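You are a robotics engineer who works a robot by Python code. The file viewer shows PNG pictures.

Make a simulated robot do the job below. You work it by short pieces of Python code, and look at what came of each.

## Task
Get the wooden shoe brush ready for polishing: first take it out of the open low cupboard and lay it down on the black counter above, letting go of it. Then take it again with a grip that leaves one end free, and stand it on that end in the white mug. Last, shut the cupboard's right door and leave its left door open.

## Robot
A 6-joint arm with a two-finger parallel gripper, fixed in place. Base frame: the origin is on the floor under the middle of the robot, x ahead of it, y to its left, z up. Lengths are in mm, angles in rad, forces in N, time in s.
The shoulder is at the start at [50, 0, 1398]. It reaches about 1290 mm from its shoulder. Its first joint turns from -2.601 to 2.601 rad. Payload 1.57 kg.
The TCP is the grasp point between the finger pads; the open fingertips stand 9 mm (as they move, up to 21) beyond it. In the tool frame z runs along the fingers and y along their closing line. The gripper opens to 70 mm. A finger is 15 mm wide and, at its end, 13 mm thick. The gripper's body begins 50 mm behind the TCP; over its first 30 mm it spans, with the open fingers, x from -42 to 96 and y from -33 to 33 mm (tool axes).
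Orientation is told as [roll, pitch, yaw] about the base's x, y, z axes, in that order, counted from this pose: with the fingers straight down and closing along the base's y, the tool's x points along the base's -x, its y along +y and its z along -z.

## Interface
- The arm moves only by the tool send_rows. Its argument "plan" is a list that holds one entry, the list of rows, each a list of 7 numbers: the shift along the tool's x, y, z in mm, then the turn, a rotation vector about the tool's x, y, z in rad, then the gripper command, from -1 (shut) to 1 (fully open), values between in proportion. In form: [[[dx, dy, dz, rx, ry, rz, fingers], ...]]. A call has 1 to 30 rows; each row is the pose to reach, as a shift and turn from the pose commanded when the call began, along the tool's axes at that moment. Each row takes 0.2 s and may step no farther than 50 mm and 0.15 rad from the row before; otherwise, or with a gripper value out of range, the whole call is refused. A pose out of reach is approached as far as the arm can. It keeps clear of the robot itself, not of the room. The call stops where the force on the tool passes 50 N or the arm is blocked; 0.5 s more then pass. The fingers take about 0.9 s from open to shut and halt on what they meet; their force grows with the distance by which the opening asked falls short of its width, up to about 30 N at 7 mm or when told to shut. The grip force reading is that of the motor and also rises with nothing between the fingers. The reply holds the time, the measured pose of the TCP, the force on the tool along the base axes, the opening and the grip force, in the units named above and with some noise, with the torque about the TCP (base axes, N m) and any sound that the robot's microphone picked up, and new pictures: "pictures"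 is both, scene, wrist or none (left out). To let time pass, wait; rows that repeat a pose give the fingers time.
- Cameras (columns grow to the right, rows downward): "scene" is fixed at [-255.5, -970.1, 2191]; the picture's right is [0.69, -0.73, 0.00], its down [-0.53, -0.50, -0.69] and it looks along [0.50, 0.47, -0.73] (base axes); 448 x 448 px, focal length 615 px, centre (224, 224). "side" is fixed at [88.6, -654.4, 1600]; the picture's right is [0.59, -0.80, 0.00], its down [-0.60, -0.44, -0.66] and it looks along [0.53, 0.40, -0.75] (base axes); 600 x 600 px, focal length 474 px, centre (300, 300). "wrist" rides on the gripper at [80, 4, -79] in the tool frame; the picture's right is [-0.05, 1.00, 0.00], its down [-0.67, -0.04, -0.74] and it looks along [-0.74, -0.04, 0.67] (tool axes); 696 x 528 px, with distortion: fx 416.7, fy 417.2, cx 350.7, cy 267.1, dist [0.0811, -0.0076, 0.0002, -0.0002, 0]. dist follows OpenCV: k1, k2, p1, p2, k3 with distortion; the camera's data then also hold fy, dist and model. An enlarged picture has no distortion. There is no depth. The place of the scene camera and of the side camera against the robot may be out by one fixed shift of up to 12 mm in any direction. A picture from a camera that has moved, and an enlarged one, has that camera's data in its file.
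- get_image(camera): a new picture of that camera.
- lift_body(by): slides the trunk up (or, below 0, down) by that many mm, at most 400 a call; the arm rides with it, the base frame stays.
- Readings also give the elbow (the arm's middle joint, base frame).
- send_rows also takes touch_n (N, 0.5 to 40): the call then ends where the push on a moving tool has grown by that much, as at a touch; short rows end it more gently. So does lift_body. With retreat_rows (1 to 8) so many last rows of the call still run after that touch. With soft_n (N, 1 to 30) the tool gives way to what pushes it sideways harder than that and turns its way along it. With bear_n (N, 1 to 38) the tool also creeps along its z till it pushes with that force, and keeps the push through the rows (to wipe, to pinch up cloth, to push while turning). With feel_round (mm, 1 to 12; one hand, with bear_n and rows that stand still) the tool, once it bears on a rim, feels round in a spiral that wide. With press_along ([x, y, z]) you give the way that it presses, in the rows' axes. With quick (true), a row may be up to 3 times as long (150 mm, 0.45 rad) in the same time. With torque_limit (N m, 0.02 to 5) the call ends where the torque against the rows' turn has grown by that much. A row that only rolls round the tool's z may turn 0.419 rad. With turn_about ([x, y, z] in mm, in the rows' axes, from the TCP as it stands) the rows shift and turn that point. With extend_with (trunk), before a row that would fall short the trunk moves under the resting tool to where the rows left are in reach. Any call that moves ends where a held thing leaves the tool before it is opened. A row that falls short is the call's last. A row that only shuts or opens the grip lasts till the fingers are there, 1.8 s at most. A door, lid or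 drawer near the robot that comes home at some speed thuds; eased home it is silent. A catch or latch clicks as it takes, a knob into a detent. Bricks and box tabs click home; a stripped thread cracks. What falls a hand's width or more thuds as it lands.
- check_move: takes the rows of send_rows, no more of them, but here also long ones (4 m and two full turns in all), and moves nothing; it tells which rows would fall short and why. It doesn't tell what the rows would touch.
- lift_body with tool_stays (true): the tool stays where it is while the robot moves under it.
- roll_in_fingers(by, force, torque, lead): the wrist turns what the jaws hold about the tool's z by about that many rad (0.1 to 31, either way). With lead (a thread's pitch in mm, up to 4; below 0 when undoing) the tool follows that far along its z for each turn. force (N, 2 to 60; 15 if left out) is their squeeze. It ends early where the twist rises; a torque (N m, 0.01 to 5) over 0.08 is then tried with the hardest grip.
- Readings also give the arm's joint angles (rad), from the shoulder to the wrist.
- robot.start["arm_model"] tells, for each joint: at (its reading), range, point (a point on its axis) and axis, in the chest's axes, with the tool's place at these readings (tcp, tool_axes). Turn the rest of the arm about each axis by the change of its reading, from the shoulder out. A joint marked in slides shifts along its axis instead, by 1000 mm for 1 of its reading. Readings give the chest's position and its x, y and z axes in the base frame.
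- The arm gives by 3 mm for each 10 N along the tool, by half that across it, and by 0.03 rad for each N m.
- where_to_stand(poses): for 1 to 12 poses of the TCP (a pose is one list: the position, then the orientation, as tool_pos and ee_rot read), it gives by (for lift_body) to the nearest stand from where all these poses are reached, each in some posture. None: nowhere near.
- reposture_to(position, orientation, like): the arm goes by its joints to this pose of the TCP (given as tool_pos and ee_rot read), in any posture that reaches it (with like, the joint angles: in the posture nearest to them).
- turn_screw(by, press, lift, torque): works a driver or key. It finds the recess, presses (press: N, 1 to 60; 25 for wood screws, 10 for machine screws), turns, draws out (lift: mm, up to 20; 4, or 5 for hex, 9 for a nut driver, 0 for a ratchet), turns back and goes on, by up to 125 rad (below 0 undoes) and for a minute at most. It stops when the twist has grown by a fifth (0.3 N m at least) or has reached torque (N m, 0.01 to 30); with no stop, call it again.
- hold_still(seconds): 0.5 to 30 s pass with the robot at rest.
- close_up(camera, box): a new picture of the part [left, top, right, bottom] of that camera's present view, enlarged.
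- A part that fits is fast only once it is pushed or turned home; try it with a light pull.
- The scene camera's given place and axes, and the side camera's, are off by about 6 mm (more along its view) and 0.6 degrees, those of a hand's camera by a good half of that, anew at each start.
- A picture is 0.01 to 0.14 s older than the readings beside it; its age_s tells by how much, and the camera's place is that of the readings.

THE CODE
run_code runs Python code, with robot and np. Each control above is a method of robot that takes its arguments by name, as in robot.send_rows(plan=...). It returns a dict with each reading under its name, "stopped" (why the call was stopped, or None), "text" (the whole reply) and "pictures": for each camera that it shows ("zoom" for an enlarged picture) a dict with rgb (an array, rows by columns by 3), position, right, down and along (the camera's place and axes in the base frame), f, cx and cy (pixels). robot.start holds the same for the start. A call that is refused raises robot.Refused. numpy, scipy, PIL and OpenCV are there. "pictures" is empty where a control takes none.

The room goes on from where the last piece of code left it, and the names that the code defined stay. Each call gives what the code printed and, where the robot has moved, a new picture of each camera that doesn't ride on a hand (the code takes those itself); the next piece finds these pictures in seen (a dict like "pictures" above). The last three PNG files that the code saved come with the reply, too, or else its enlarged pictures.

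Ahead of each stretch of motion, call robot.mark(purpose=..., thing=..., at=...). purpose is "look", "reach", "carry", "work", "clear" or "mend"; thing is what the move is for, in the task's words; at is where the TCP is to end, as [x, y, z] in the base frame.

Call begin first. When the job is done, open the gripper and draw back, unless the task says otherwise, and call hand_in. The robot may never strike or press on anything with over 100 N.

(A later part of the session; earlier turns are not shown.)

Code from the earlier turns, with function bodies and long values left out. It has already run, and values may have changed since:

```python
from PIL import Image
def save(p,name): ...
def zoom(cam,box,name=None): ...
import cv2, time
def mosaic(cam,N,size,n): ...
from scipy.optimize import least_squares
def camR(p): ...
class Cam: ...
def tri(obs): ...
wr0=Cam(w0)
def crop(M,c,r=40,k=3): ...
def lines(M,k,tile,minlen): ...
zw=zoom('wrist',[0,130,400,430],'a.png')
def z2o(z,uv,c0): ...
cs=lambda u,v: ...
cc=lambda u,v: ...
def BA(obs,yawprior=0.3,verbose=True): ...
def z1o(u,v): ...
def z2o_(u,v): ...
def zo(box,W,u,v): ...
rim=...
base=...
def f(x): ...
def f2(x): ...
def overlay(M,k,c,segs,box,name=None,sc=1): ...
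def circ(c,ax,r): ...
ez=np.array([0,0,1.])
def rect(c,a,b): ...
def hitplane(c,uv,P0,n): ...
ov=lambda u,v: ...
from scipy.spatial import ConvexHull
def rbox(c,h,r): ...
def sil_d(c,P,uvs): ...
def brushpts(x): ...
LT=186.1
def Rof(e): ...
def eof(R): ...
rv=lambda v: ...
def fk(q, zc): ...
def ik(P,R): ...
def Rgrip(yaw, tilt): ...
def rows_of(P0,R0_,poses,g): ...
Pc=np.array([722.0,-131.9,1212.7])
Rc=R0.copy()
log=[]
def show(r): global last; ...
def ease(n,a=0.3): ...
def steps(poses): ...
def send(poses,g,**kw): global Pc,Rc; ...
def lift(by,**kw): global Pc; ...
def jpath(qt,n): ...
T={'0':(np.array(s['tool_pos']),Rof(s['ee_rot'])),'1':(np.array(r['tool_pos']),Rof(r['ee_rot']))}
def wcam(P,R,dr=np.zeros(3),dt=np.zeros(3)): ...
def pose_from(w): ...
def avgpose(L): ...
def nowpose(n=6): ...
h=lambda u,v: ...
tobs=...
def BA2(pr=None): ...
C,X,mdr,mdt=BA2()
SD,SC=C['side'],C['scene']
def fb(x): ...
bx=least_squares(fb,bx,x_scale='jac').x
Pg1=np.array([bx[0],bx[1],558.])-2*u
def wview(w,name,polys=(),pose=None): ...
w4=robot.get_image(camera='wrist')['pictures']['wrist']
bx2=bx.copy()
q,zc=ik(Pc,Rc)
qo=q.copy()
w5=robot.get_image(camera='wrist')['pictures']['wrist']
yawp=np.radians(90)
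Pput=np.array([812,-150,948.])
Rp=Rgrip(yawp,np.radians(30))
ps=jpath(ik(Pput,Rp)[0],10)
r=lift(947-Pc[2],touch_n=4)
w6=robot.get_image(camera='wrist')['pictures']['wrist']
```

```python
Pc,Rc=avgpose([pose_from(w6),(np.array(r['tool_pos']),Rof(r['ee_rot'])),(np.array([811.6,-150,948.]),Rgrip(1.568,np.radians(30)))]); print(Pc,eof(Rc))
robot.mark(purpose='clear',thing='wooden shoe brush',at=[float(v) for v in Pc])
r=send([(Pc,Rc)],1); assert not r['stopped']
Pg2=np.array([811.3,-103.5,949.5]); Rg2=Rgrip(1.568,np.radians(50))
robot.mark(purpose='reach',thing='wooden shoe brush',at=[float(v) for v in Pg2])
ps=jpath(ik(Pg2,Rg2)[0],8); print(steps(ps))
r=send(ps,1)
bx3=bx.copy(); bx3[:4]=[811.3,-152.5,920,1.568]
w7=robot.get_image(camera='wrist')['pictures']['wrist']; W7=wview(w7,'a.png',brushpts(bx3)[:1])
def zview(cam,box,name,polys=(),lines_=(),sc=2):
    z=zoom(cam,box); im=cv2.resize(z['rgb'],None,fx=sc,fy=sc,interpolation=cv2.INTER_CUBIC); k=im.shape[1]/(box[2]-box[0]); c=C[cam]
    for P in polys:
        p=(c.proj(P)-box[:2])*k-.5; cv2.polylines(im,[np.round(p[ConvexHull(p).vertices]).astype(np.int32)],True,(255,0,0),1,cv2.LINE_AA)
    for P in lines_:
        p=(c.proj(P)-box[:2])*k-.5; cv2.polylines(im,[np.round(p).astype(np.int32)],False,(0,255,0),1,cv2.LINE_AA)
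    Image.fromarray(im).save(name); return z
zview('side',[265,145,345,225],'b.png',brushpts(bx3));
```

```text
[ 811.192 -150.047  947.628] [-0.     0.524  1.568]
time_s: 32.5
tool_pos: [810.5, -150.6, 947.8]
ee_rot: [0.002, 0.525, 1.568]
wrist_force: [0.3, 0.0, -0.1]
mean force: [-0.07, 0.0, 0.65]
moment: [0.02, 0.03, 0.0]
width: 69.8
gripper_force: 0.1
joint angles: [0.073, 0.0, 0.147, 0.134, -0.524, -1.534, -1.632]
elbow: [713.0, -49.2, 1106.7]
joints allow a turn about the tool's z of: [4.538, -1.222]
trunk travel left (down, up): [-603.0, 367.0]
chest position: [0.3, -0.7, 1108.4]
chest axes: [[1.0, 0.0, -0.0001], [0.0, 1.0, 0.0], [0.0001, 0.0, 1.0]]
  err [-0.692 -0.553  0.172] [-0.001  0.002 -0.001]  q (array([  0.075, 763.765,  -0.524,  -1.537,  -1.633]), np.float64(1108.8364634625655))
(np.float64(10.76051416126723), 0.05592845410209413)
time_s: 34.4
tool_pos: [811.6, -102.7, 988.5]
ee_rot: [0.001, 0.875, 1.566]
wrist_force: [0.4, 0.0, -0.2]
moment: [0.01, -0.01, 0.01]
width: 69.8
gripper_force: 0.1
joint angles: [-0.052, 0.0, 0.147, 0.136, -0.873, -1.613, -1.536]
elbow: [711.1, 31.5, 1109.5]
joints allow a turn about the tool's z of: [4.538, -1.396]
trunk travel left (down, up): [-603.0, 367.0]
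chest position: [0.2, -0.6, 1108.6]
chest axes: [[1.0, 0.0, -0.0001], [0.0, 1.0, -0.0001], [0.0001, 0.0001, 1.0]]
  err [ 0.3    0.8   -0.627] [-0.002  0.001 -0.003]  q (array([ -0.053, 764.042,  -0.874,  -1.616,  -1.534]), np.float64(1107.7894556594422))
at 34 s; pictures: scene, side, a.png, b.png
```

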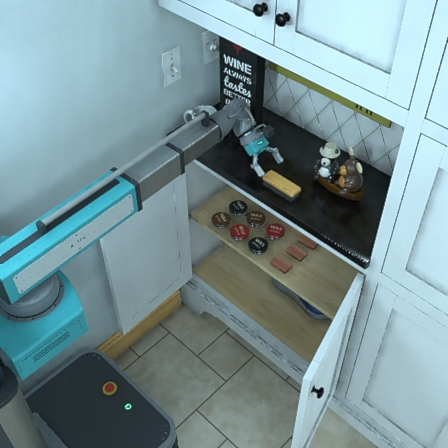

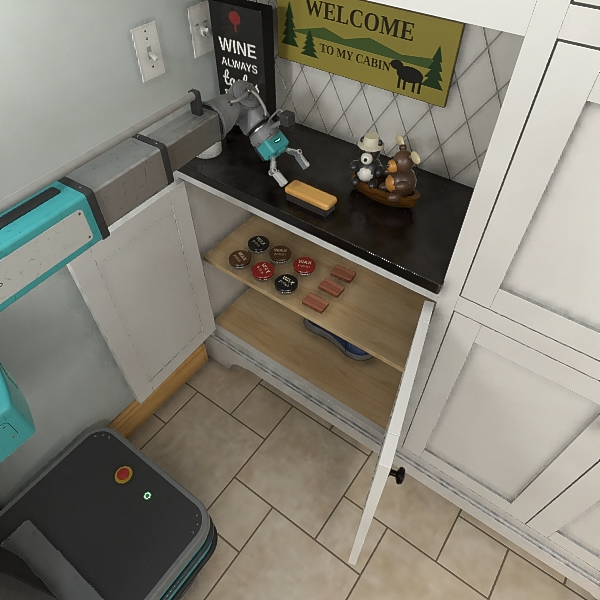

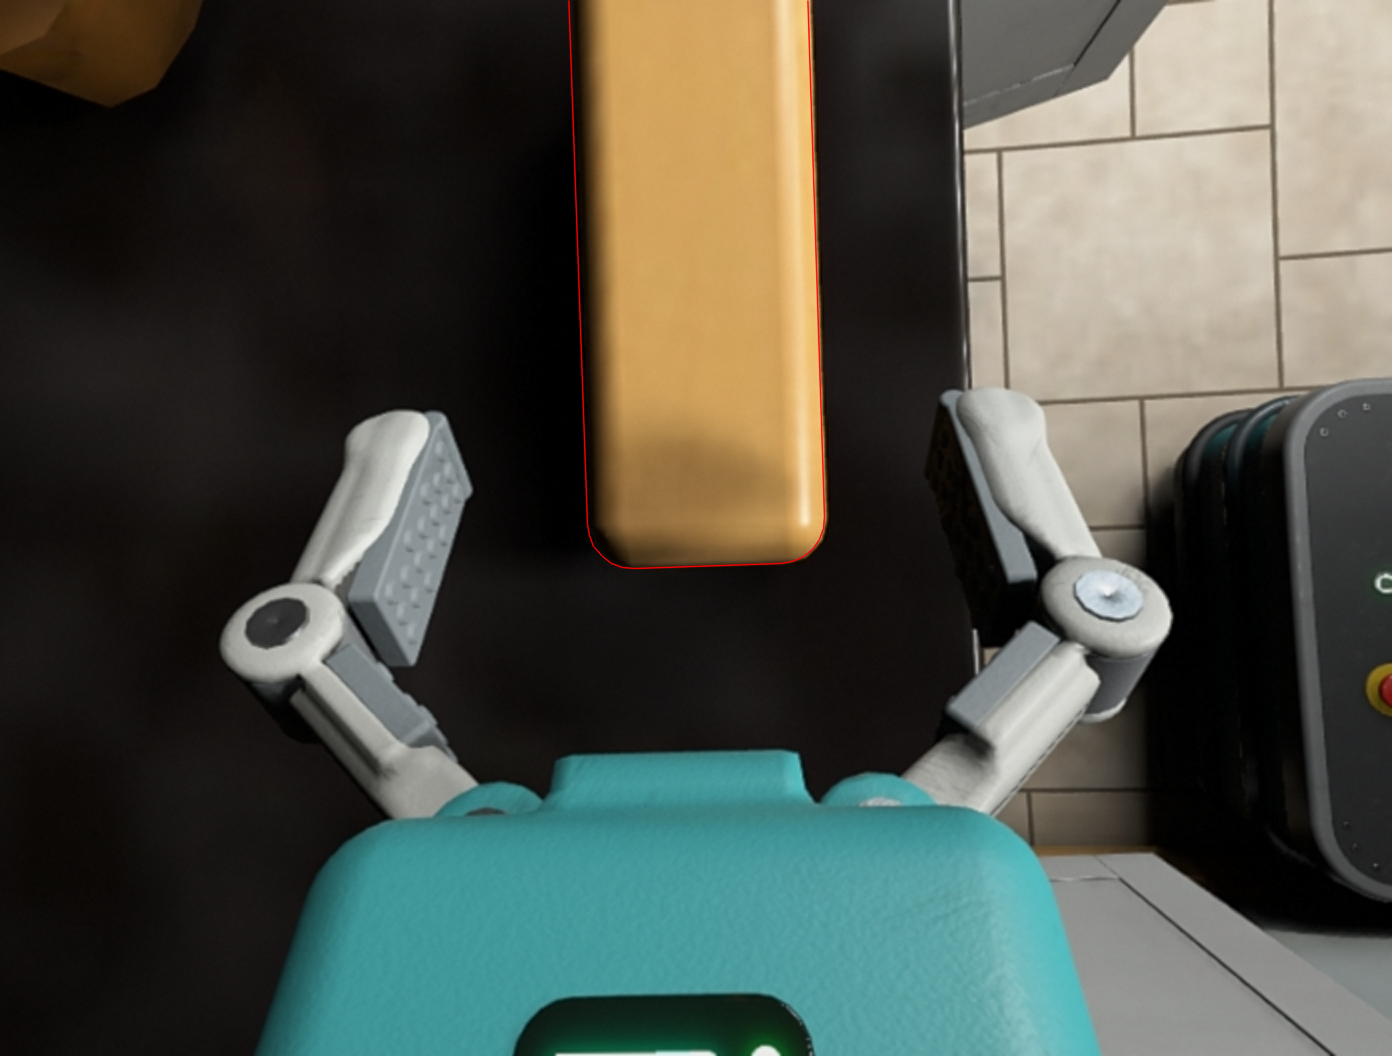

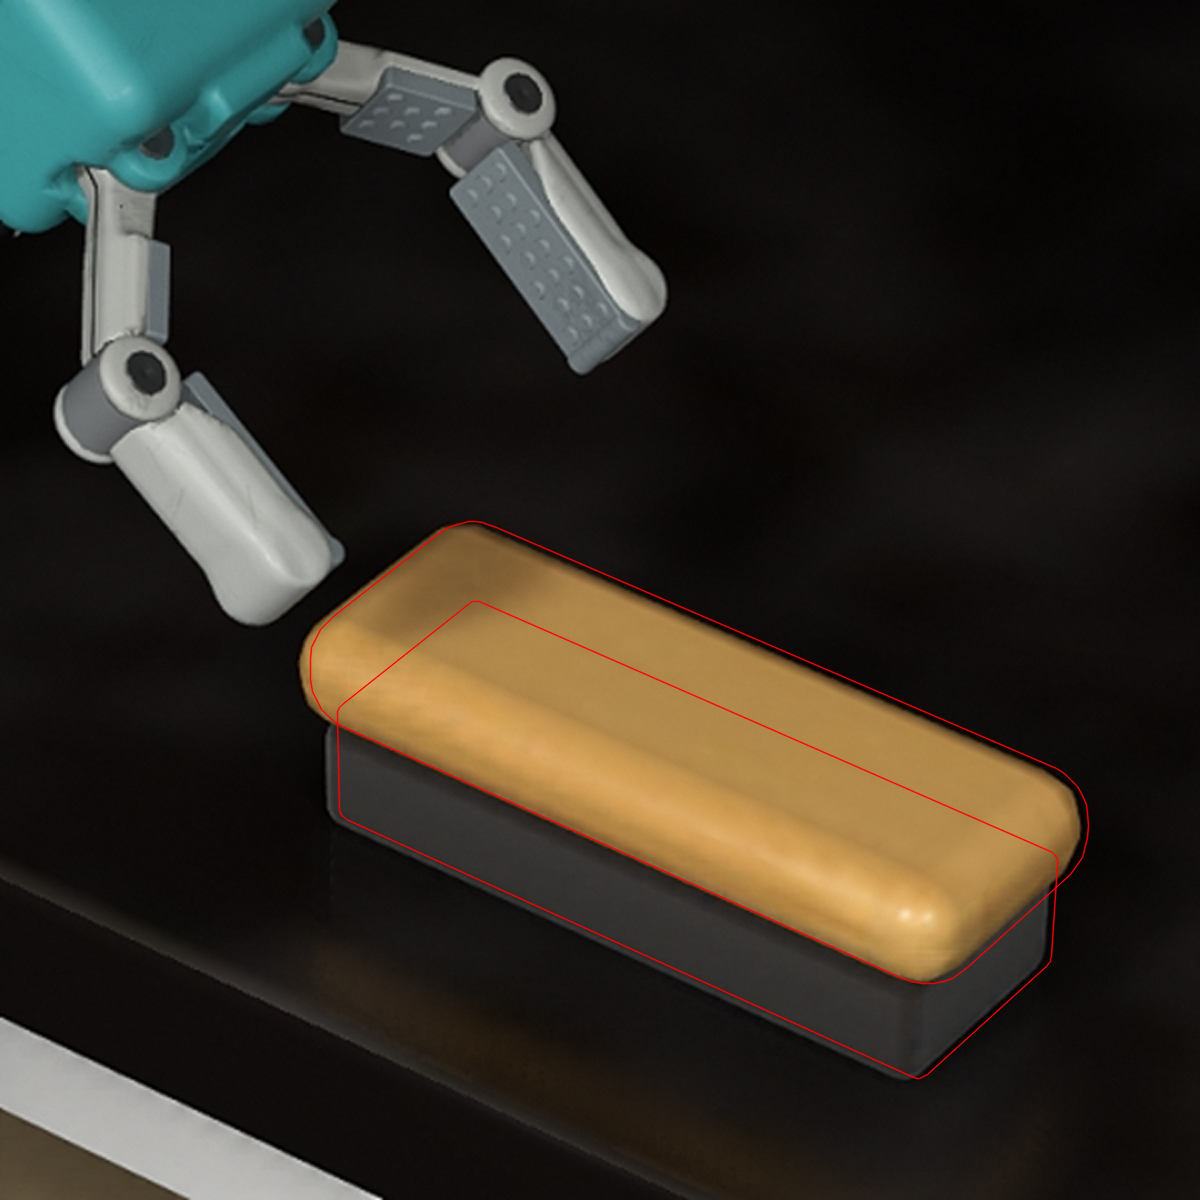

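```python
T['7']=avgpose([pose_from(w7),(np.array(r['tool_pos']),Rof(r['ee_rot']))])
tobs['pivL'][('side','7')]=zo([265,145,345,225],1200,147,374); tobs['pivR'][('side','7')]=zo([265,145,345,225],1200,524,93)
robot.mark(purpose='reach',thing='wooden shoe brush',at=[float(v) for v in Pg2])
r=lift(949.5-Pc[2]); assert not r['stopped']
r=send([(Pc,Rc)],-1)
w8=robot.get_image(camera='wrist')['pictures']['wrist']; W8=wview(w8,'a.png',brushpts(bx3)[:1])
G2=avgpose([pose_from(w8),(np.array(r['tool_pos']),Rof(r['ee_rot'])),(np.array(log[-2]['tool_pos']),Rof(log[-2]['ee_rot']))])
zview('side',[255,135,345,225],'b.png');
```

```text
time_s: 35.3
tool_pos: [811.7, -103.5, 948.2]
ee_rot: [-0.001, 0.874, 1.568]
wrist_force: [0.1, -0.4, -0.5]
moment: [0.01, 0.01, -0.02]
width: 69.8
gripper_force: 0.1
joint angles: [-0.052, 0.0, 0.147, 0.136, -0.873, -1.613, -1.536]
elbow: [711.5, 32.3, 1068.5]
trunk travel left (down, up): [-564.0, 406.0]
chest position: [0.6, -1.4, 1067.7]
chest axes: [[1.0, 0.0, -0.0003], [0.0, 1.0, -0.0001], [0.0003, 0.0001, 1.0]]
  err [ 0.4 -0.  -1.3] [-0.001 -0.001  0.001]  q (array([ -0.052, 763.437,  -0.873,  -1.612,  -1.536]), np.float64(1067.6322357652589))
time_s: 36.5
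tool_pos: [811.8, -103.9, 948.4]
ee_rot: [0.0, 0.872, 1.568]
wrist_force: [-0.1, -0.2, 1.8]
mean force: [-0.09, 0.06, 0.57]
moment: [0.0, 0.03, -0.04]
width: 44.0
gripper_force: 28.6
joint angles: [-0.052, 0.0, 0.148, 0.136, -0.871, -1.613, -1.536]
elbow: [712.0, 34.3, 1070.6]
joints allow a turn about the tool's z of: [4.538, -1.396]
trunk travel left (down, up): [-564.0, 406.0]
chest position: [0.6, -0.0, 1070.7]
chest axes: [[1.0, 0.0, 0.0], [0.0, 1.0, 0.0], [0.0, 0.0, 1.0]]
  err [ 0.5 -0.4 -1.1] [ 0.001 -0.     0.   ]  q (array([ -0.051, 763.689,  -0.871,  -1.612,  -1.536]), np.float64(1068.117497396298))
at 37 s; pictures: scene, side, a.png, b.png
```

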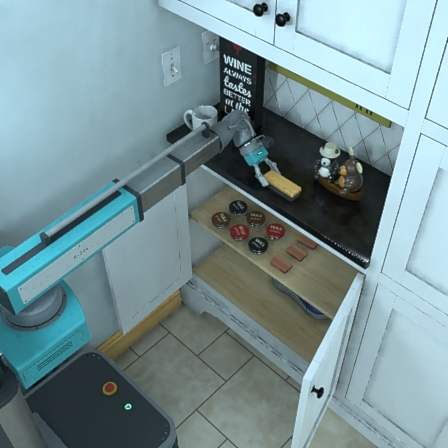

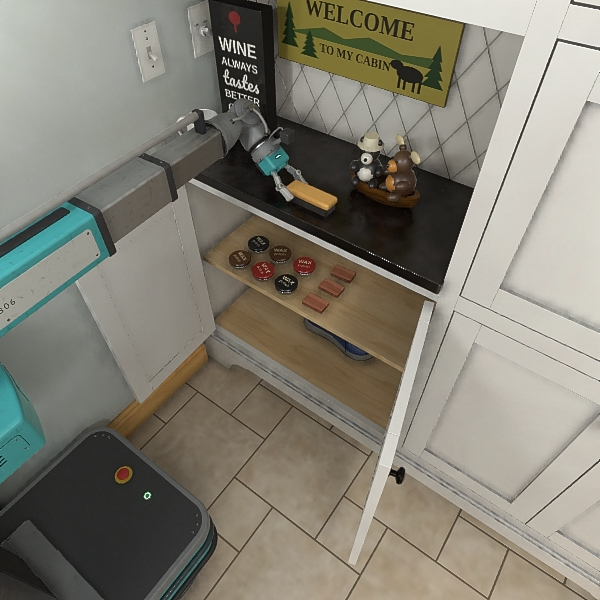

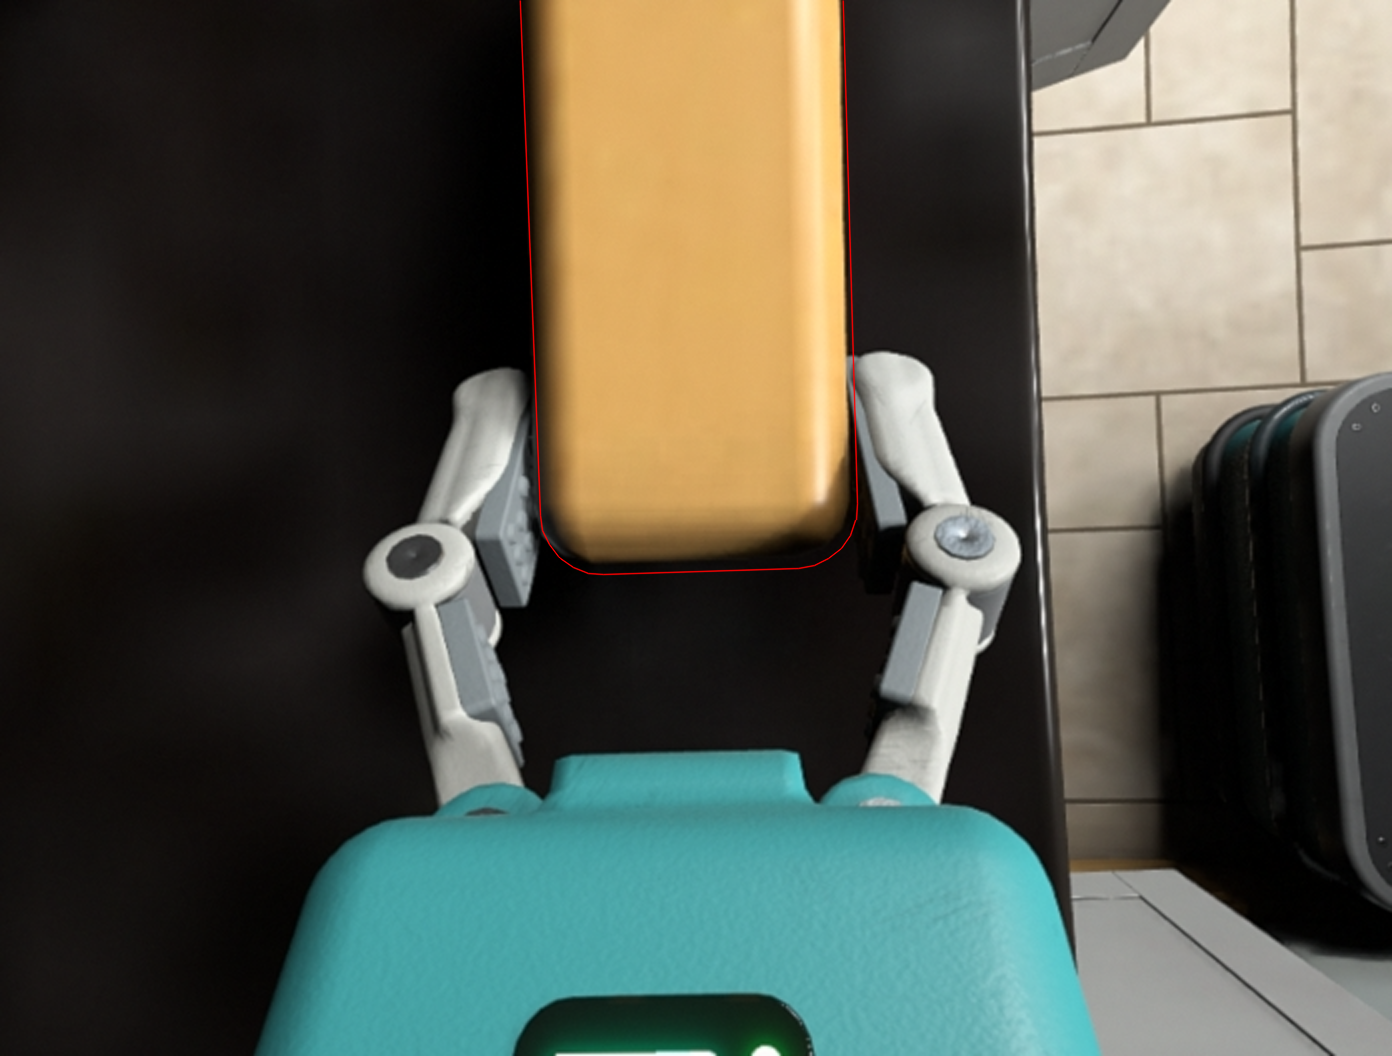

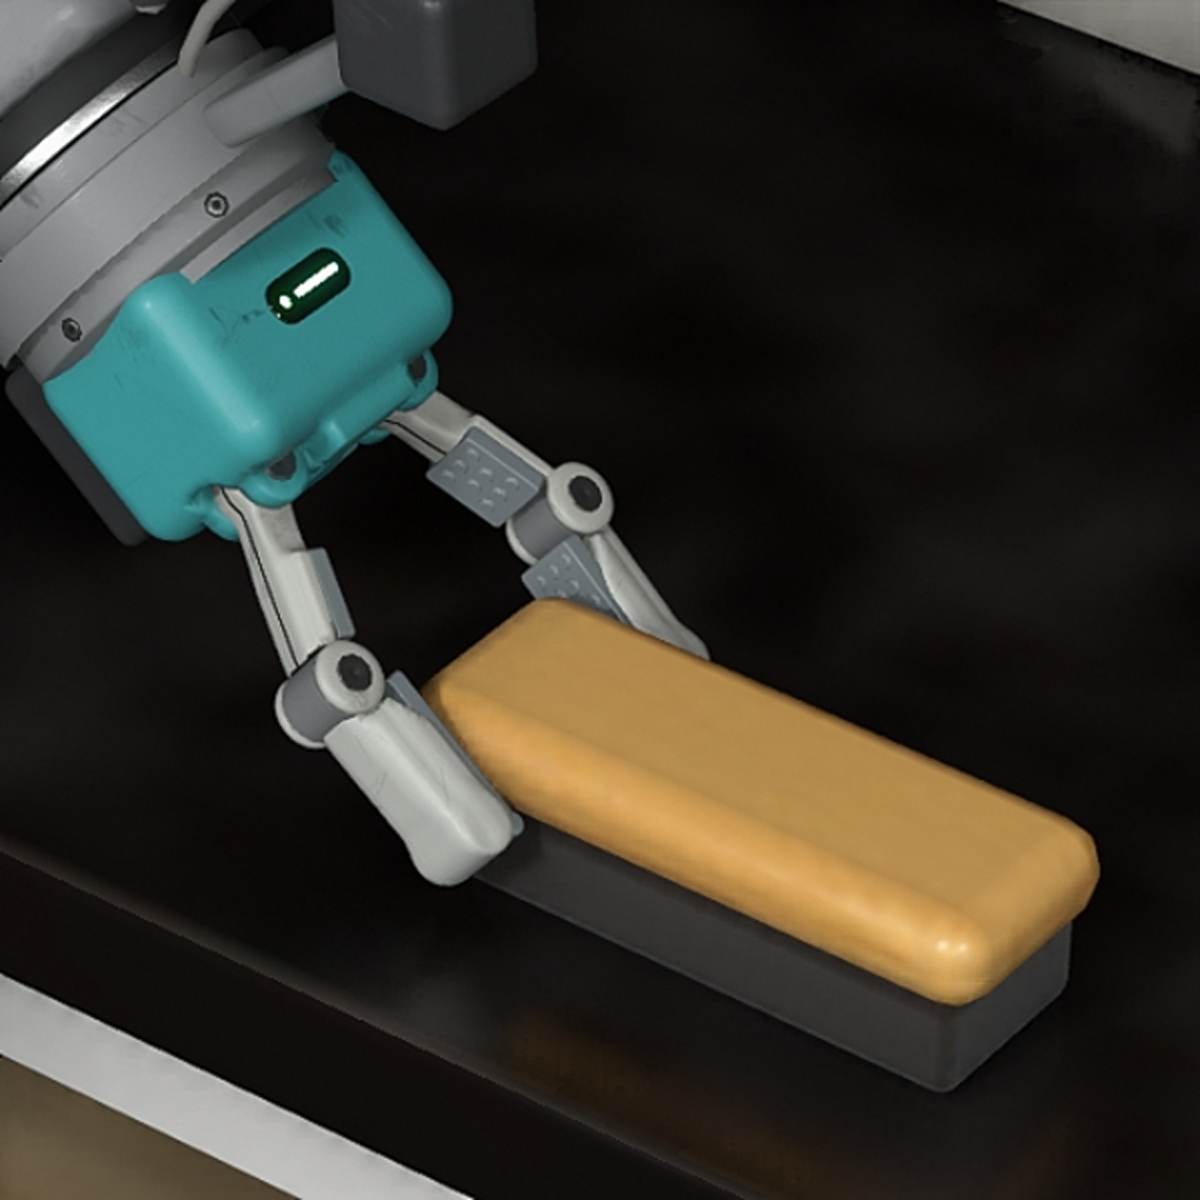

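```python
C,X,mdr,mdt=BA2(pr=['wine','nose','Rd_h1','Rd_h2','t1','t2']); SD,SC=C['side'],C['scene']
rimo=[('side' if i<12 else 'scene',uv) for i,(c,uv) in enumerate(rim)]; baseo=[('side' if i<5 else 'scene',uv) for i,(c,uv) in enumerate(base)]
def fm(x):
    return [(np.linalg.norm(C[c].hit(uv,x[2])[:2]-x[:2])-x[3])/.5 for c,uv in rimo]+[(np.linalg.norm(C[c].hit(uv,x[4])[:2]-x[:2])-(x[3]-1.5))/.7 for c,uv in baseo]+[(x[4]-921.5)/1]
mug=least_squares(fm,[830,190,1014,40,921]).x; print('mug',mug)
Bw,Bb=brushpts(bx3); Bt=[(B-G2[0])@G2[1] for B in (Bw,Bb)]
cB=G2[1].T@(np.array([811.3,-152.5,938.5])-G2[0]); print('brush centre in tool',cB)
Rf=Rgrip(1.568,np.radians(-40))
Pf=np.array([mug[0],mug[1],mug[2]+20+60])-Rf@cB; qf,zf=ik(Pf,Rf); print(Pf,qf,zf)
def easef(t,a=0.3):
    tt=(np.arange(2000)+.5)/2000; v=np.sin(np.minimum(1,np.minimum(tt,1-tt)/a)*np.pi/2); c=np.r_[0,np.cumsum(v)]/v.sum()
    return np.interp(t,np.linspace(0,1,2001),c)
def swing(n=22):
    out=[]
    for t in np.arange(1,n+1)/n:
        R=Rgrip(1.568,np.radians(50-90*easef(t/0.8))); P=Pc+(Pf-Pc)*easef(t); P[2]=zf+R[2,2]*LT; out.append((P,R))
    return out
for P,R in swing():
    B=np.vstack(Bt)@R.T+P; rr=np.linalg.norm(B[:,:2]-mug[:2],axis=1)
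    print(P.round(0),ik(P,R)[0],'low',B[:,2].min().round(0),'mug',np.hypot(np.maximum(rr-40,0),np.maximum(B[:,2]-mug[2],0)).min().round(0))
```

```text
side [-0.265  0.265 -0.307] [-3.215  3.586 -8.934]
scene [0.217 0.129 0.832] [-10.345   3.331  -5.383]
wrist [0.017 0.166 0.049] [ 1.301  1.823 -2.983]
yaw 0.051201835548298075 cost 64.80503011336694 317
[[  7.017  45.64  -25.987]
 [  7.07  -45.654 -26.006]
 [ 20.347   6.519 -71.046]]
[[ 0.053 -0.032 -0.116  0.    -0.001 -0.   ]
 [ 0.043 -0.11   0.14  -0.001  0.     0.   ]
 [-0.062  0.121  0.049 -0.    -0.     0.   ]]
nose [ 893.4 -235.4 1024.8] [1.3 0.8 2.2] [0.04, 0.03, 0.24]
Rd_h1 [ 765.5 -477.1  848.8] [3.4 1.4 4.2] [0.02, 0.03]
Rd_h2 [ 769.3 -496.9  850.5] [3.3 1.3 4. ] [0.07, 0.11]
t1 [ 770.5 -541.2  901.2] [2.8 1.2 3.4] [0.01, 0.01]
t2 [ 772.3 -538.   852.8] [3.  1.2 3.7] [0.05, 0.07]
wine [967.8  97.9 922. ] [3.4 2.6 3.4] [0.19, 0.13, 0.29]
mug [ 834.64   194.013 1014.205   40.175  922.884]
brush centre in tool [23.428  0.583 44.327]
[ 835.194  183.465 1143.221] [ -0.081 787.974   0.696  -1.517  -1.506] 1285.7820061558837
[ 811. -102. 1164.] [ -0.052 763.37   -0.855  -1.612  -1.535] low 1133.0 mug 278.0
[ 812.  -96. 1157.] [ -0.051 763.819  -0.806  -1.61   -1.534] low 1121.0 mug 269.0
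[ 813.  -86. 1147.] [ -0.05  764.517  -0.729  -1.606  -1.532] low 1104.0 mug 254.0
[ 814.  -74. 1136.] [ -0.047 765.41   -0.631  -1.6    -1.53 ] low 1083.0 mug 236.0
[ 815.  -59. 1124.] [ -0.044 766.457  -0.52   -1.594  -1.53 ] low 1062.0 mug 216.0
[ 816.  -43. 1115.] [ -0.04  767.62   -0.407  -1.588  -1.532] low 1043.0 mug 196.0
[ 818.  -27. 1108.] [ -0.035 768.825  -0.293  -1.582  -1.534] low 1027.0 mug 176.0
[ 819.  -10. 1103.] [ -0.03  770.025  -0.178  -1.577  -1.538] low 1015.0 mug 158.0
[ 820.    7. 1100.] [ -0.025 771.234  -0.064  -1.573  -1.544] low 1006.0 mug 141.0
[ 822.   23. 1100.] [ -0.019 772.466   0.05   -1.57   -1.549] low 1001.0 mug 127.0
[ 823.   40. 1102.] [ -0.013 773.726   0.164  -1.568  -1.555] low 999.0 mug 116.0
[ 825.   57. 1107.] [ -0.008 775.016   0.278  -1.568  -1.561] low 1001.0 mug 109.0
[ 826.   73. 1114.] [ -0.003 776.331   0.392  -1.568  -1.565] low 1007.0 mug 84.0
[ 827.   90. 1122.] [ -0.002 777.666   0.498  -1.569  -1.567] low 1015.0 mug 56.0
[ 829.  107. 1131.] [ -0.005 779.022   0.589  -1.567  -1.565] low 1022.0 mug 33.0
[ 830.  123. 1138.] [ -0.013 780.438   0.655  -1.561  -1.558] low 1029.0 mug 21.0
[ 832.  139. 1142.] [ -0.027 781.976   0.692  -1.552  -1.548] low 1034.0 mug 22.0
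[ 833.  154. 1143.] [ -0.044 783.678   0.698  -1.541  -1.535] low 1034.0 mug 20.0
[ 834.  166. 1143.] [ -0.06  785.343   0.697  -1.531  -1.523] low 1034.0 mug 20.0
[ 835.  176. 1143.] [ -0.072 786.731   0.697  -1.523  -1.514] low 1034.0 mug 20.0
[ 835.  181. 1143.] [ -0.079 787.652   0.696  -1.518  -1.508] low 1034.0 mug 20.0
[ 835.  183. 1143.] [ -0.081 787.974   0.696  -1.517  -1.506] low 1034.0 mug 20.0
at 37 s; pictures: none, as the robot has not moved
```

```python
robot.mark(purpose='carry',thing='wooden shoe brush',at=[float(Pf[0]),float(Pf[1]),1036.])
r=lift(zf-ik(Pc,Rc)[1]); assert not r['stopped'] and r['width']>40
w9=robot.get_image(camera='wrist')['pictures']['wrist']
def woodspan(w,row):
    a=w['rgb'][row,200:500].astype(float); m=np.where((a[:,0]>60)&(a[:,0]>1.6*a[:,2]))[0]; return 200+m.min(),200+m.max()
print([woodspan(w,k) for w in (w8,w9) for k in (10,150)])
save(w9,'c.png')
assert abs(woodspan(w8,10)[1]-woodspan(w9,10)[1])<4
Pc=np.r_[Pc[:2],Pc[2]]
ps=swing(); print(steps(ps))
r=send(ps,-1)
w10=robot.get_image(camera='wrist')['pictures']['wrist']
cur=avgpose([pose_from(w10),(np.array(r['tool_pos']),Rof(r['ee_rot']))])
Bn=[B@cur[1].T+cur[0] for B in Bt]
mugP=np.vstack([circ([mug[0],mug[1],mug[2]],ez,40),circ([mug[0],mug[1],922],ez,39)])
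W10=wview(w10,'a.png',[Bn[0][(Bn[0]-wcam(*cur).C)@wcam(*cur).R[2]>20],mugP])
zview('side',[130,20,280,170],'b.png',Bn,[circ([mug[0],mug[1],mug[2]],ez,40)]);
```

```text
time_s: 39.5
tool_pos: [810.4, -103.3, 1165.3]
ee_rot: [0.003, 0.873, 1.568]
wrist_force: [0.0, -0.1, -1.5]
moment: [0.05, -0.02, 0.0]
width: 44.0
gripper_force: 29.0
joint angles: [-0.052, 0.0, 0.148, 0.136, -0.873, -1.613, -1.536]
elbow: [713.9, 33.2, 1286.3]
trunk travel left (down, up): [-780.0, 190.0]
chest position: [0.4, 0.4, 1285.5]
chest axes: [[1.0, 0.0, -0.0003], [0.0, 1.0, 0.0], [0.0003, 0.0, 1.0]]
  err [-0.9    0.2   -0.859] [-0.     0.002 -0.002]  q (array([ -0.052, 762.885,  -0.872,  -1.616,  -1.536]), np.float64(1284.8744181394234))
[(np.int64(266), np.int64(420)), (np.int64(270), np.int64(423)), (np.int64(200), np.int64(420)), (np.int64(212), np.int64(423))]
(np.float64(18.874104508322432), 0.11413425855841437)
time_s: 44.3
tool_pos: [836.2, 181.9, 1142.3]
ee_rot: [-0.004, -0.697, 1.569]
wrist_force: [0.0, 0.3, -1.4]
moment: [-0.02, 0.02, 0.01]
width: 44.0
gripper_force: 29.1
joint angles: [-0.08, 0.0, 0.159, 0.148, 0.696, -1.513, -1.508]
elbow: [735.1, 55.2, 1285.3]
joints allow a turn about the tool's z of: [4.363, -1.396]
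trunk travel left (down, up): [-780.0, 190.0]
chest position: [0.0, -0.0, 1285.5]
chest axes: [[1.0, 0.0, -0.0002], [0.0, 1.0, -0.0001], [0.0002, 0.0001, 1.0]]
  err [ 1.006 -1.565 -0.921] [-0.001 -0.003 -0.002]  q (array([ -0.08 , 788.242,   0.695,  -1.515,  -1.508]), np.float64(1284.9950151645871))
at 44 s; pictures: scene, side, c.png, a.png, b.png
```

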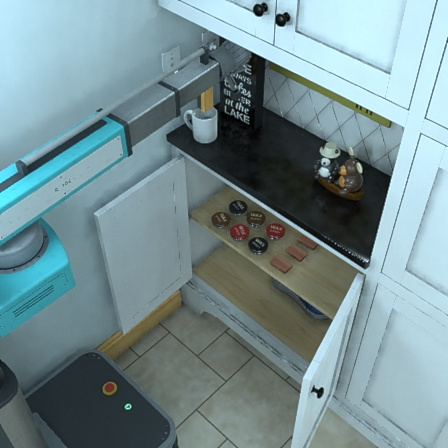

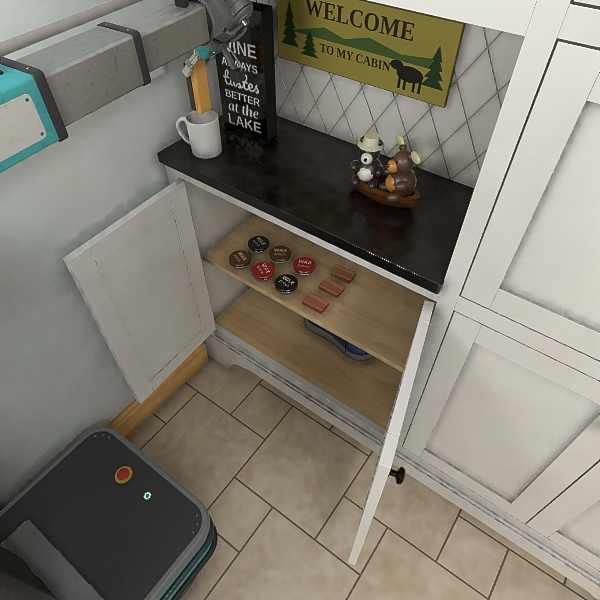

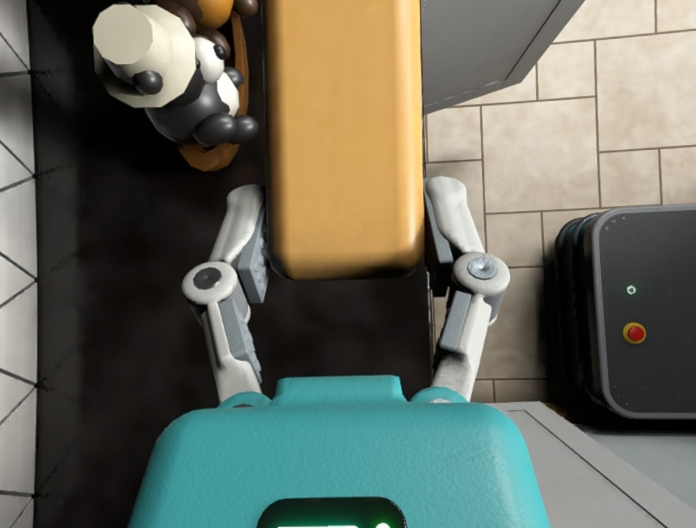

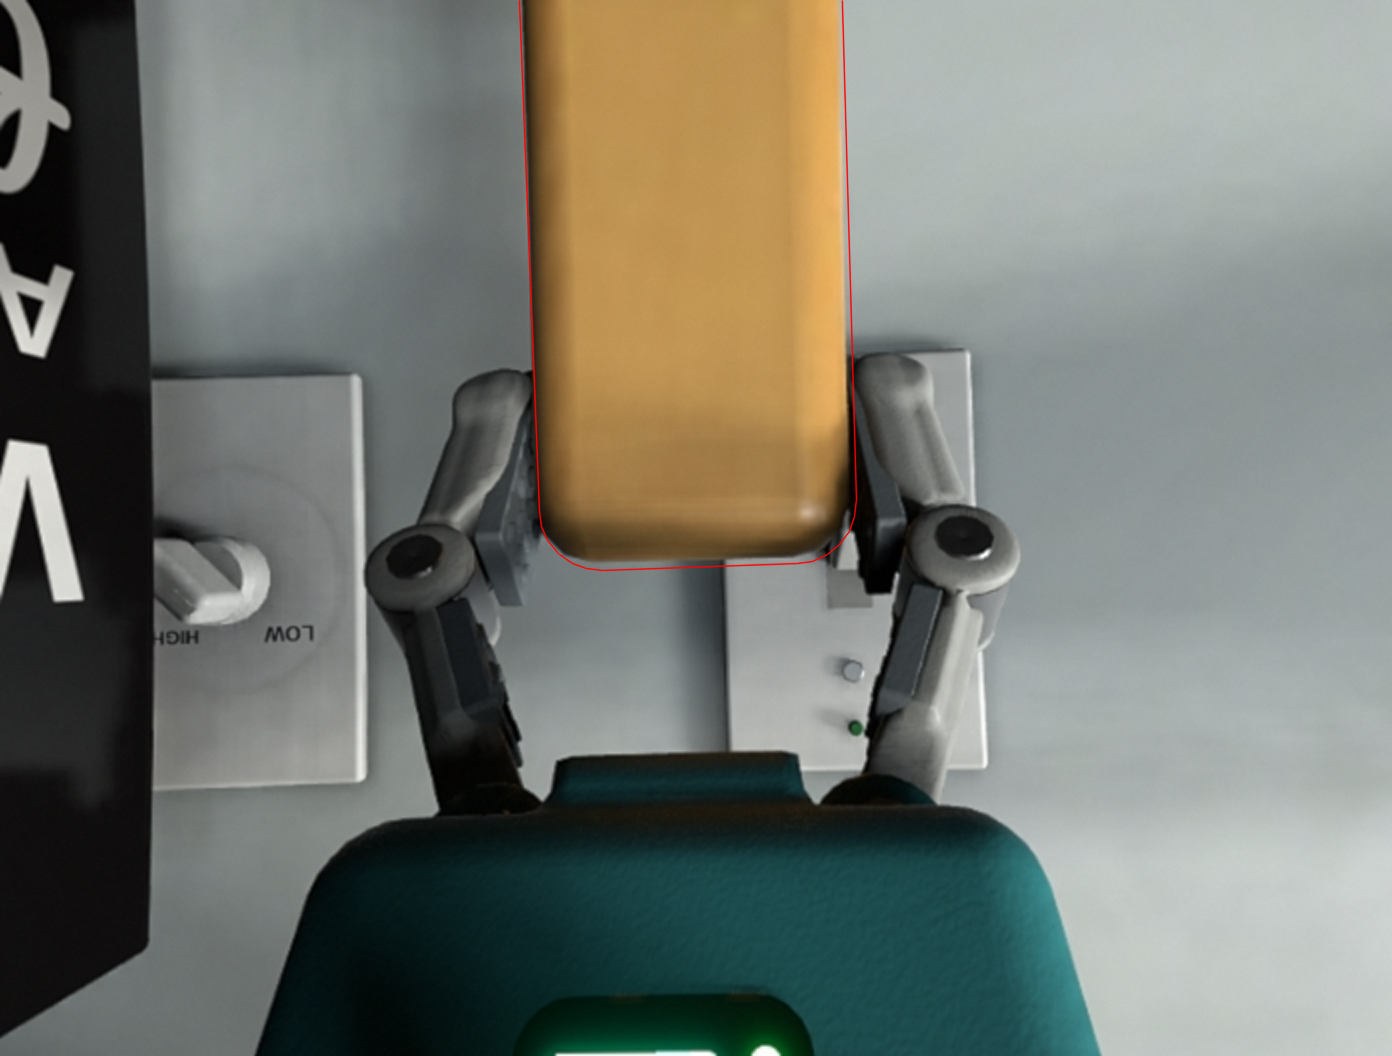

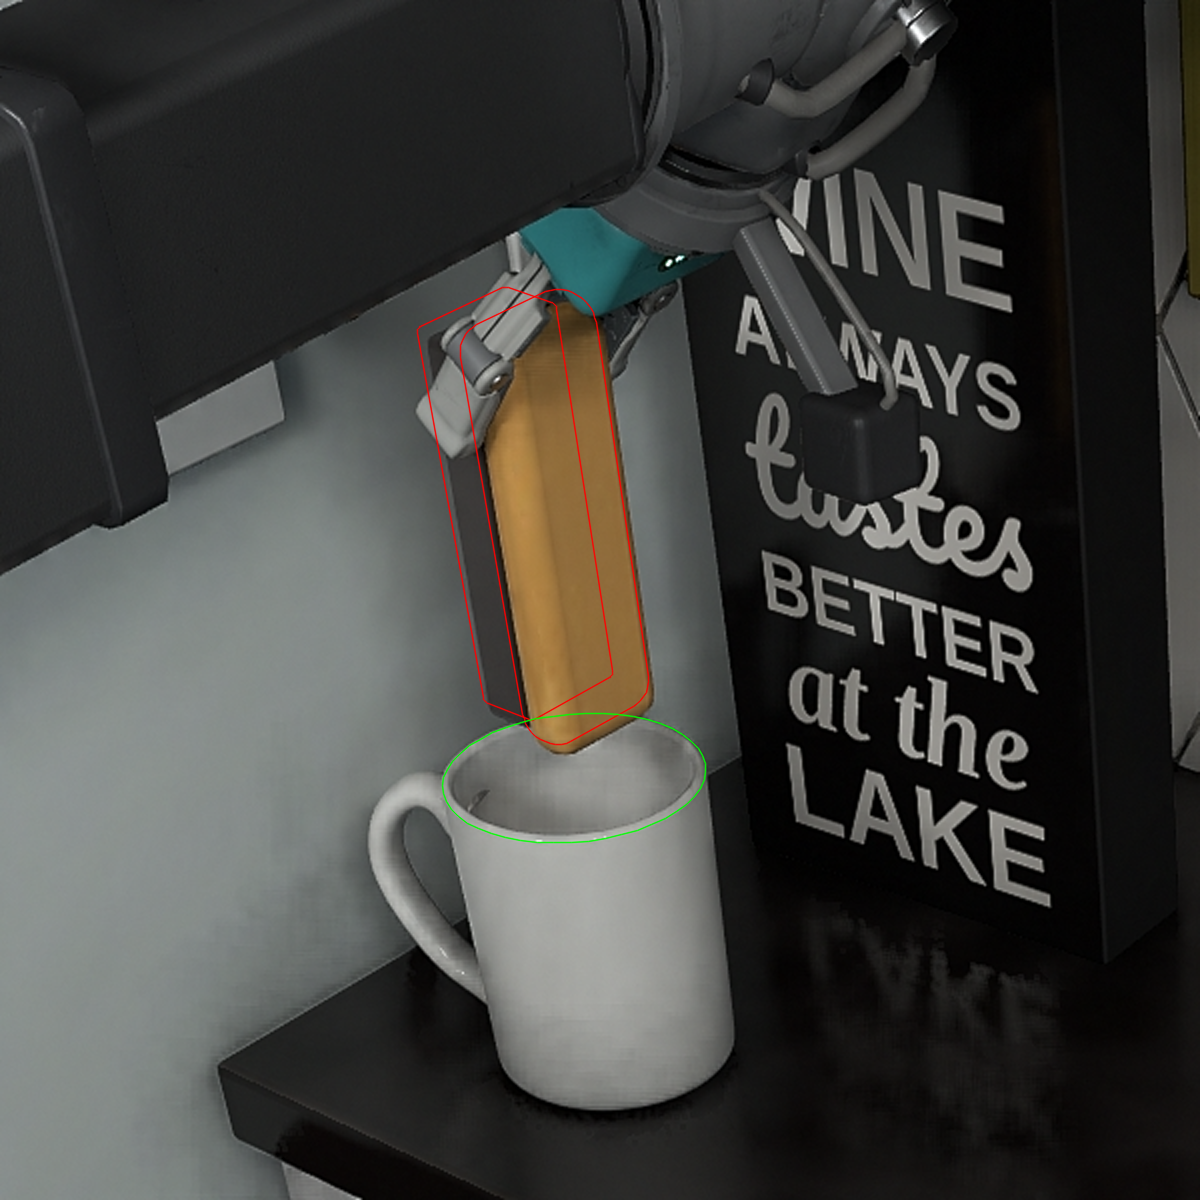

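```python
robot.mark(purpose='carry',thing='wooden shoe brush',at=[float(Pf[0]),float(Pf[1]),1036.])
r=lift(-109,touch_n=3)
w11=robot.get_image(camera='wrist')['pictures']['wrist']
cur=avgpose([pose_from(w11),(np.array(r['tool_pos']),Rof(r['ee_rot']))])
Bn=[B@cur[1].T+cur[0] for B in Bt]; print('lowest',Bn[0][:,2].min())
W11=wview(w11,'a.png',[circ([mug[0],mug[1],mug[2]],ez,40)])
zview('side',[150,65,260,175],'b.png',Bn,[circ([mug[0],mug[1],mug[2]],ez,40)]);
```

```text
time_s: 51.1
tool_pos: [836.4, 182.6, 1039.2]
ee_rot: [-0.007, -0.7, 1.57]
wrist_force: [0.5, 0.7, 0.8]
moment: [0.01, -0.06, -0.04]
width: 44.0
gripper_force: 29.2
joint angles: [-0.08, 0.0, 0.159, 0.148, 0.698, -1.511, -1.51]
elbow: [736.7, 55.2, 1183.4]
trunk travel left (down, up): [-676.0, 294.0]
chest position: [-0.5, -0.3, 1180.5]
chest axes: [[1.0, 0.0, 0.0], [0.0, 1.0, 0.0], [0.0, 0.0, 1.0]]
stopped: the force on the tool changed by as much as was asked; the commanded pose is now the measured one
  err [ 1.206 -0.865  0.   ] [ 0.002 -0.005 -0.003]  q (array([ -0.08 , 788.025,   0.698,  -1.512,  -1.509]), np.float64(1181.5336438081722))
lowest 929.6800915917365
at 51 s; pictures: scene, side, a.png, b.png
```

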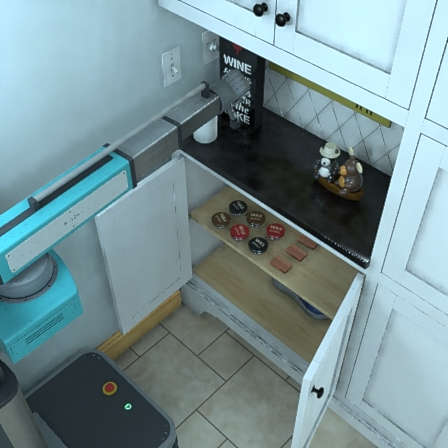

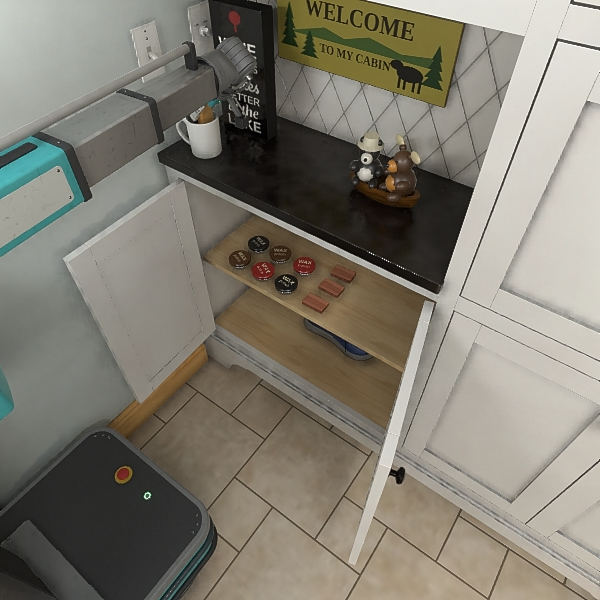

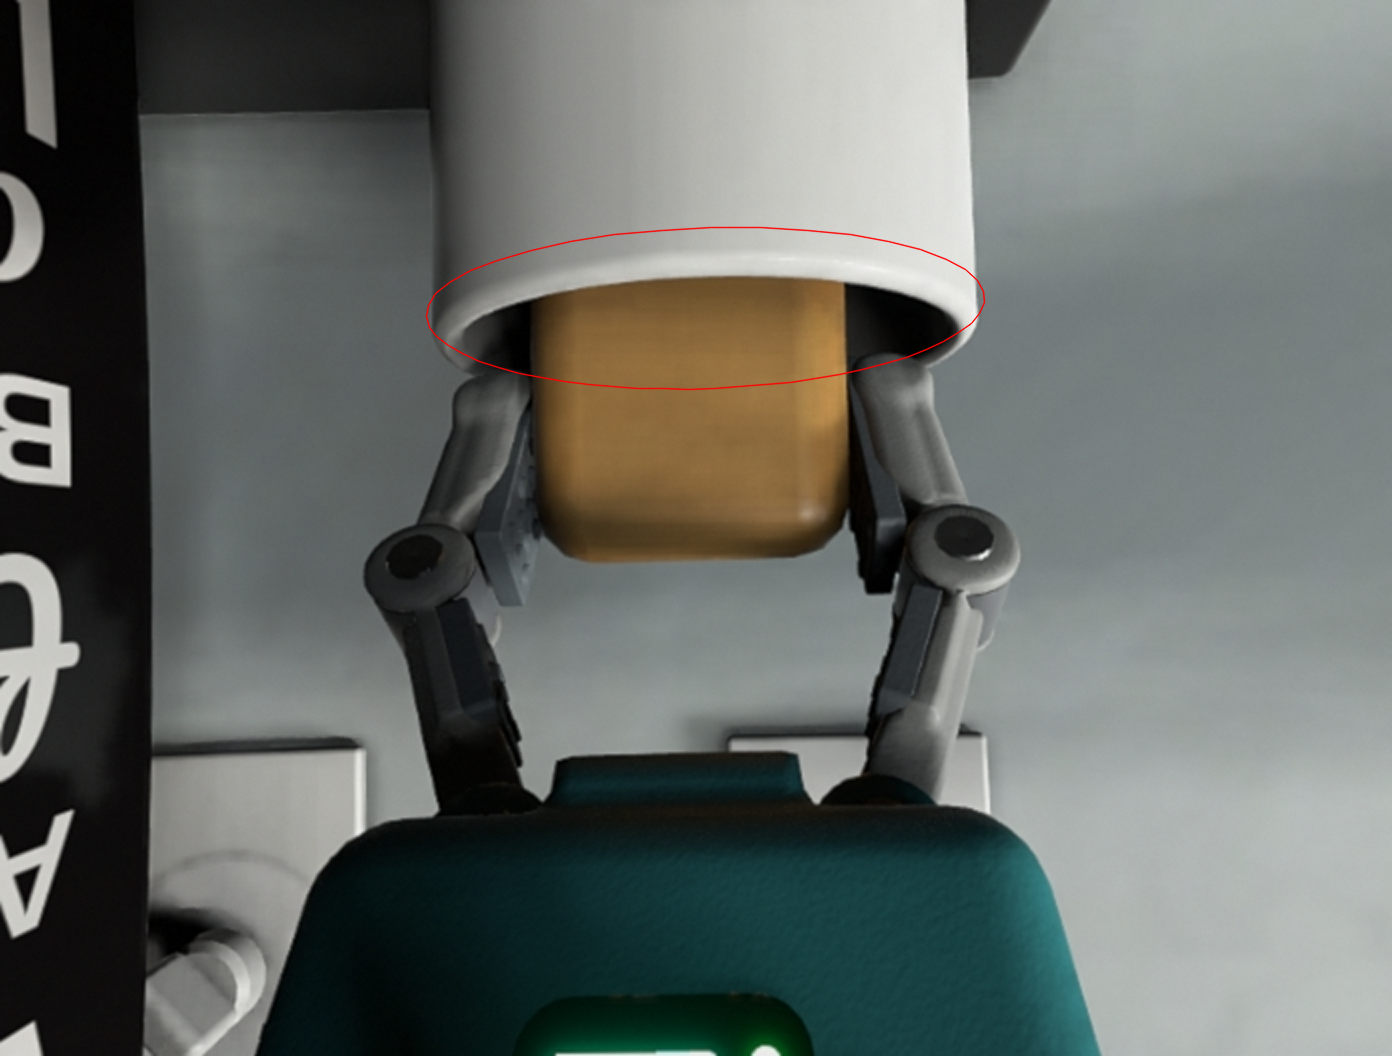

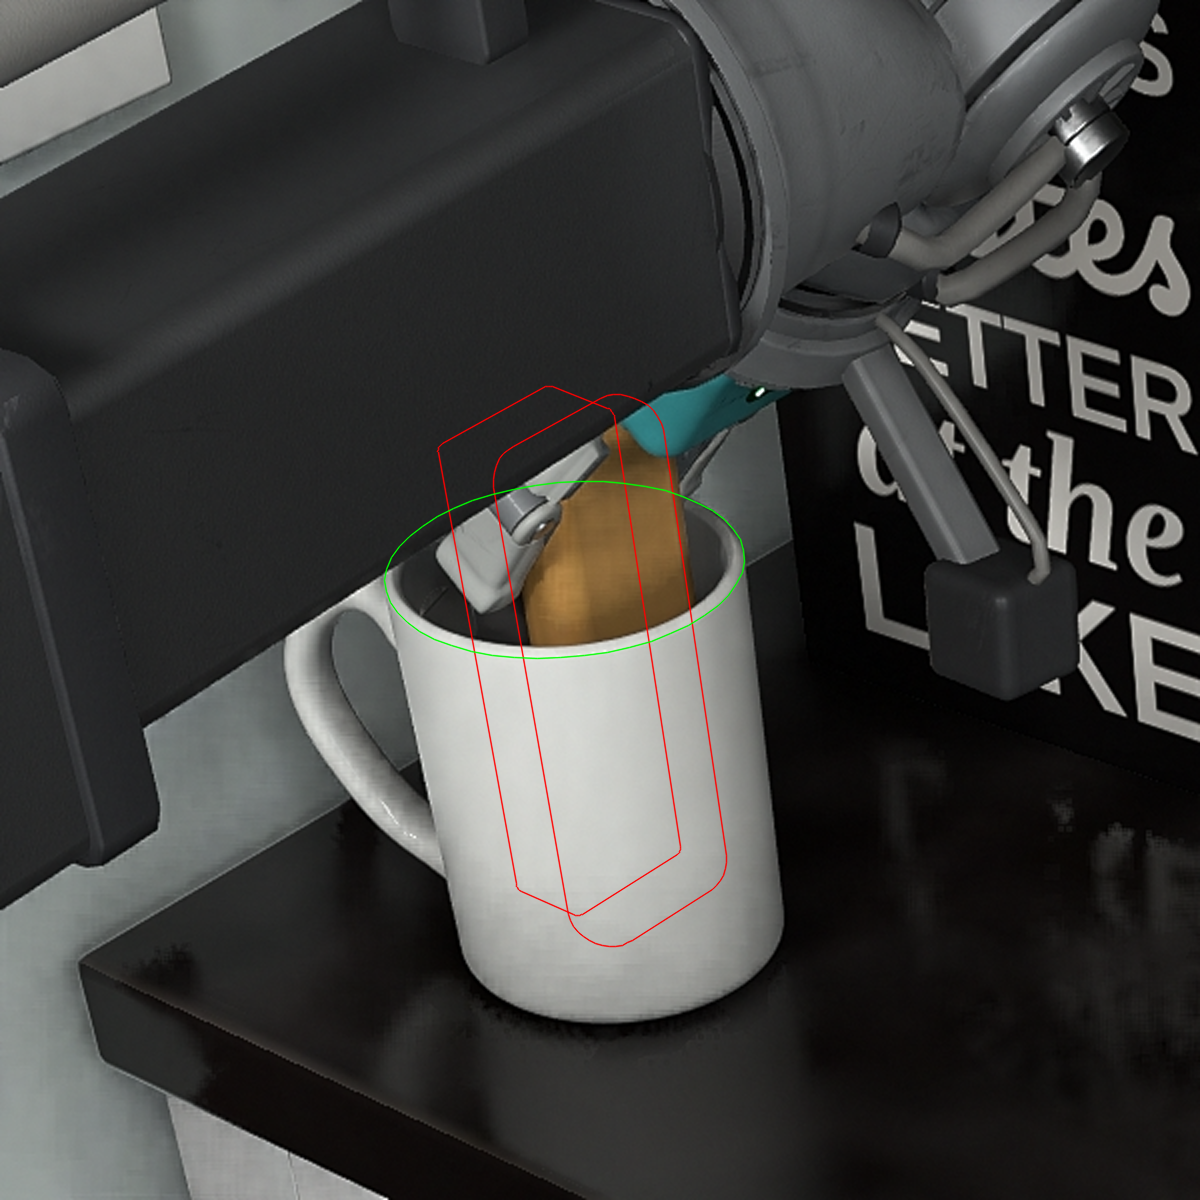

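```python
Pc,Rc=cur[0].copy(),cur[1].copy()
zc=ik(Pc,Rc)[1]
Rb=Rgrip(1.568,np.radians(-47)); Pb=np.array([Pc[0],Pc[1]-65,zc+Rb[2,2]*LT])
robot.mark(purpose='clear',thing='wooden shoe brush',at=[float(v) for v in Pb])
r=send([(Pc,Rc)],1); assert not r['stopped'] and r['width']>65
w12=robot.get_image(camera='wrist')['pictures']['wrist']; save(w12,'a.png')
zview('side',[150,65,260,175],'b.png',[],[circ([mug[0],mug[1],mug[2]],ez,40)],sc=1);
```

```text
time_s: 52.1
tool_pos: [836.5, 182.7, 1039.0]
ee_rot: [-0.007, -0.7, 1.57]
wrist_force: [-0.3, 0.5, 1.0]
mean force: [-0.03, 0.4, 0.75]
moment: [-0.01, 0.0, 0.01]
width: 70.0
gripper_force: 0.0
joint angles: [-0.08, 0.0, 0.159, 0.148, 0.696, -1.511, -1.51]
elbow: [736.7, 55.2, 1183.4]
joints allow a turn about the tool's z of: [4.363, -1.396]
trunk travel left (down, up): [-676.0, 294.0]
chest position: [-0.3, -0.3, 1180.6]
chest axes: [[1.0, 0.0, -0.0001], [0.0, 1.0, 0.0], [0.0001, 0.0, 1.0]]
  err [-0.151  0.059  0.318] [-0.001 -0.001 -0.001]  q (array([ -0.08 , 788.133,   0.698,  -1.512,  -1.509]), np.float64(1181.3336438081722))
at 52 s; pictures: scene, side, a.png, b.png
```

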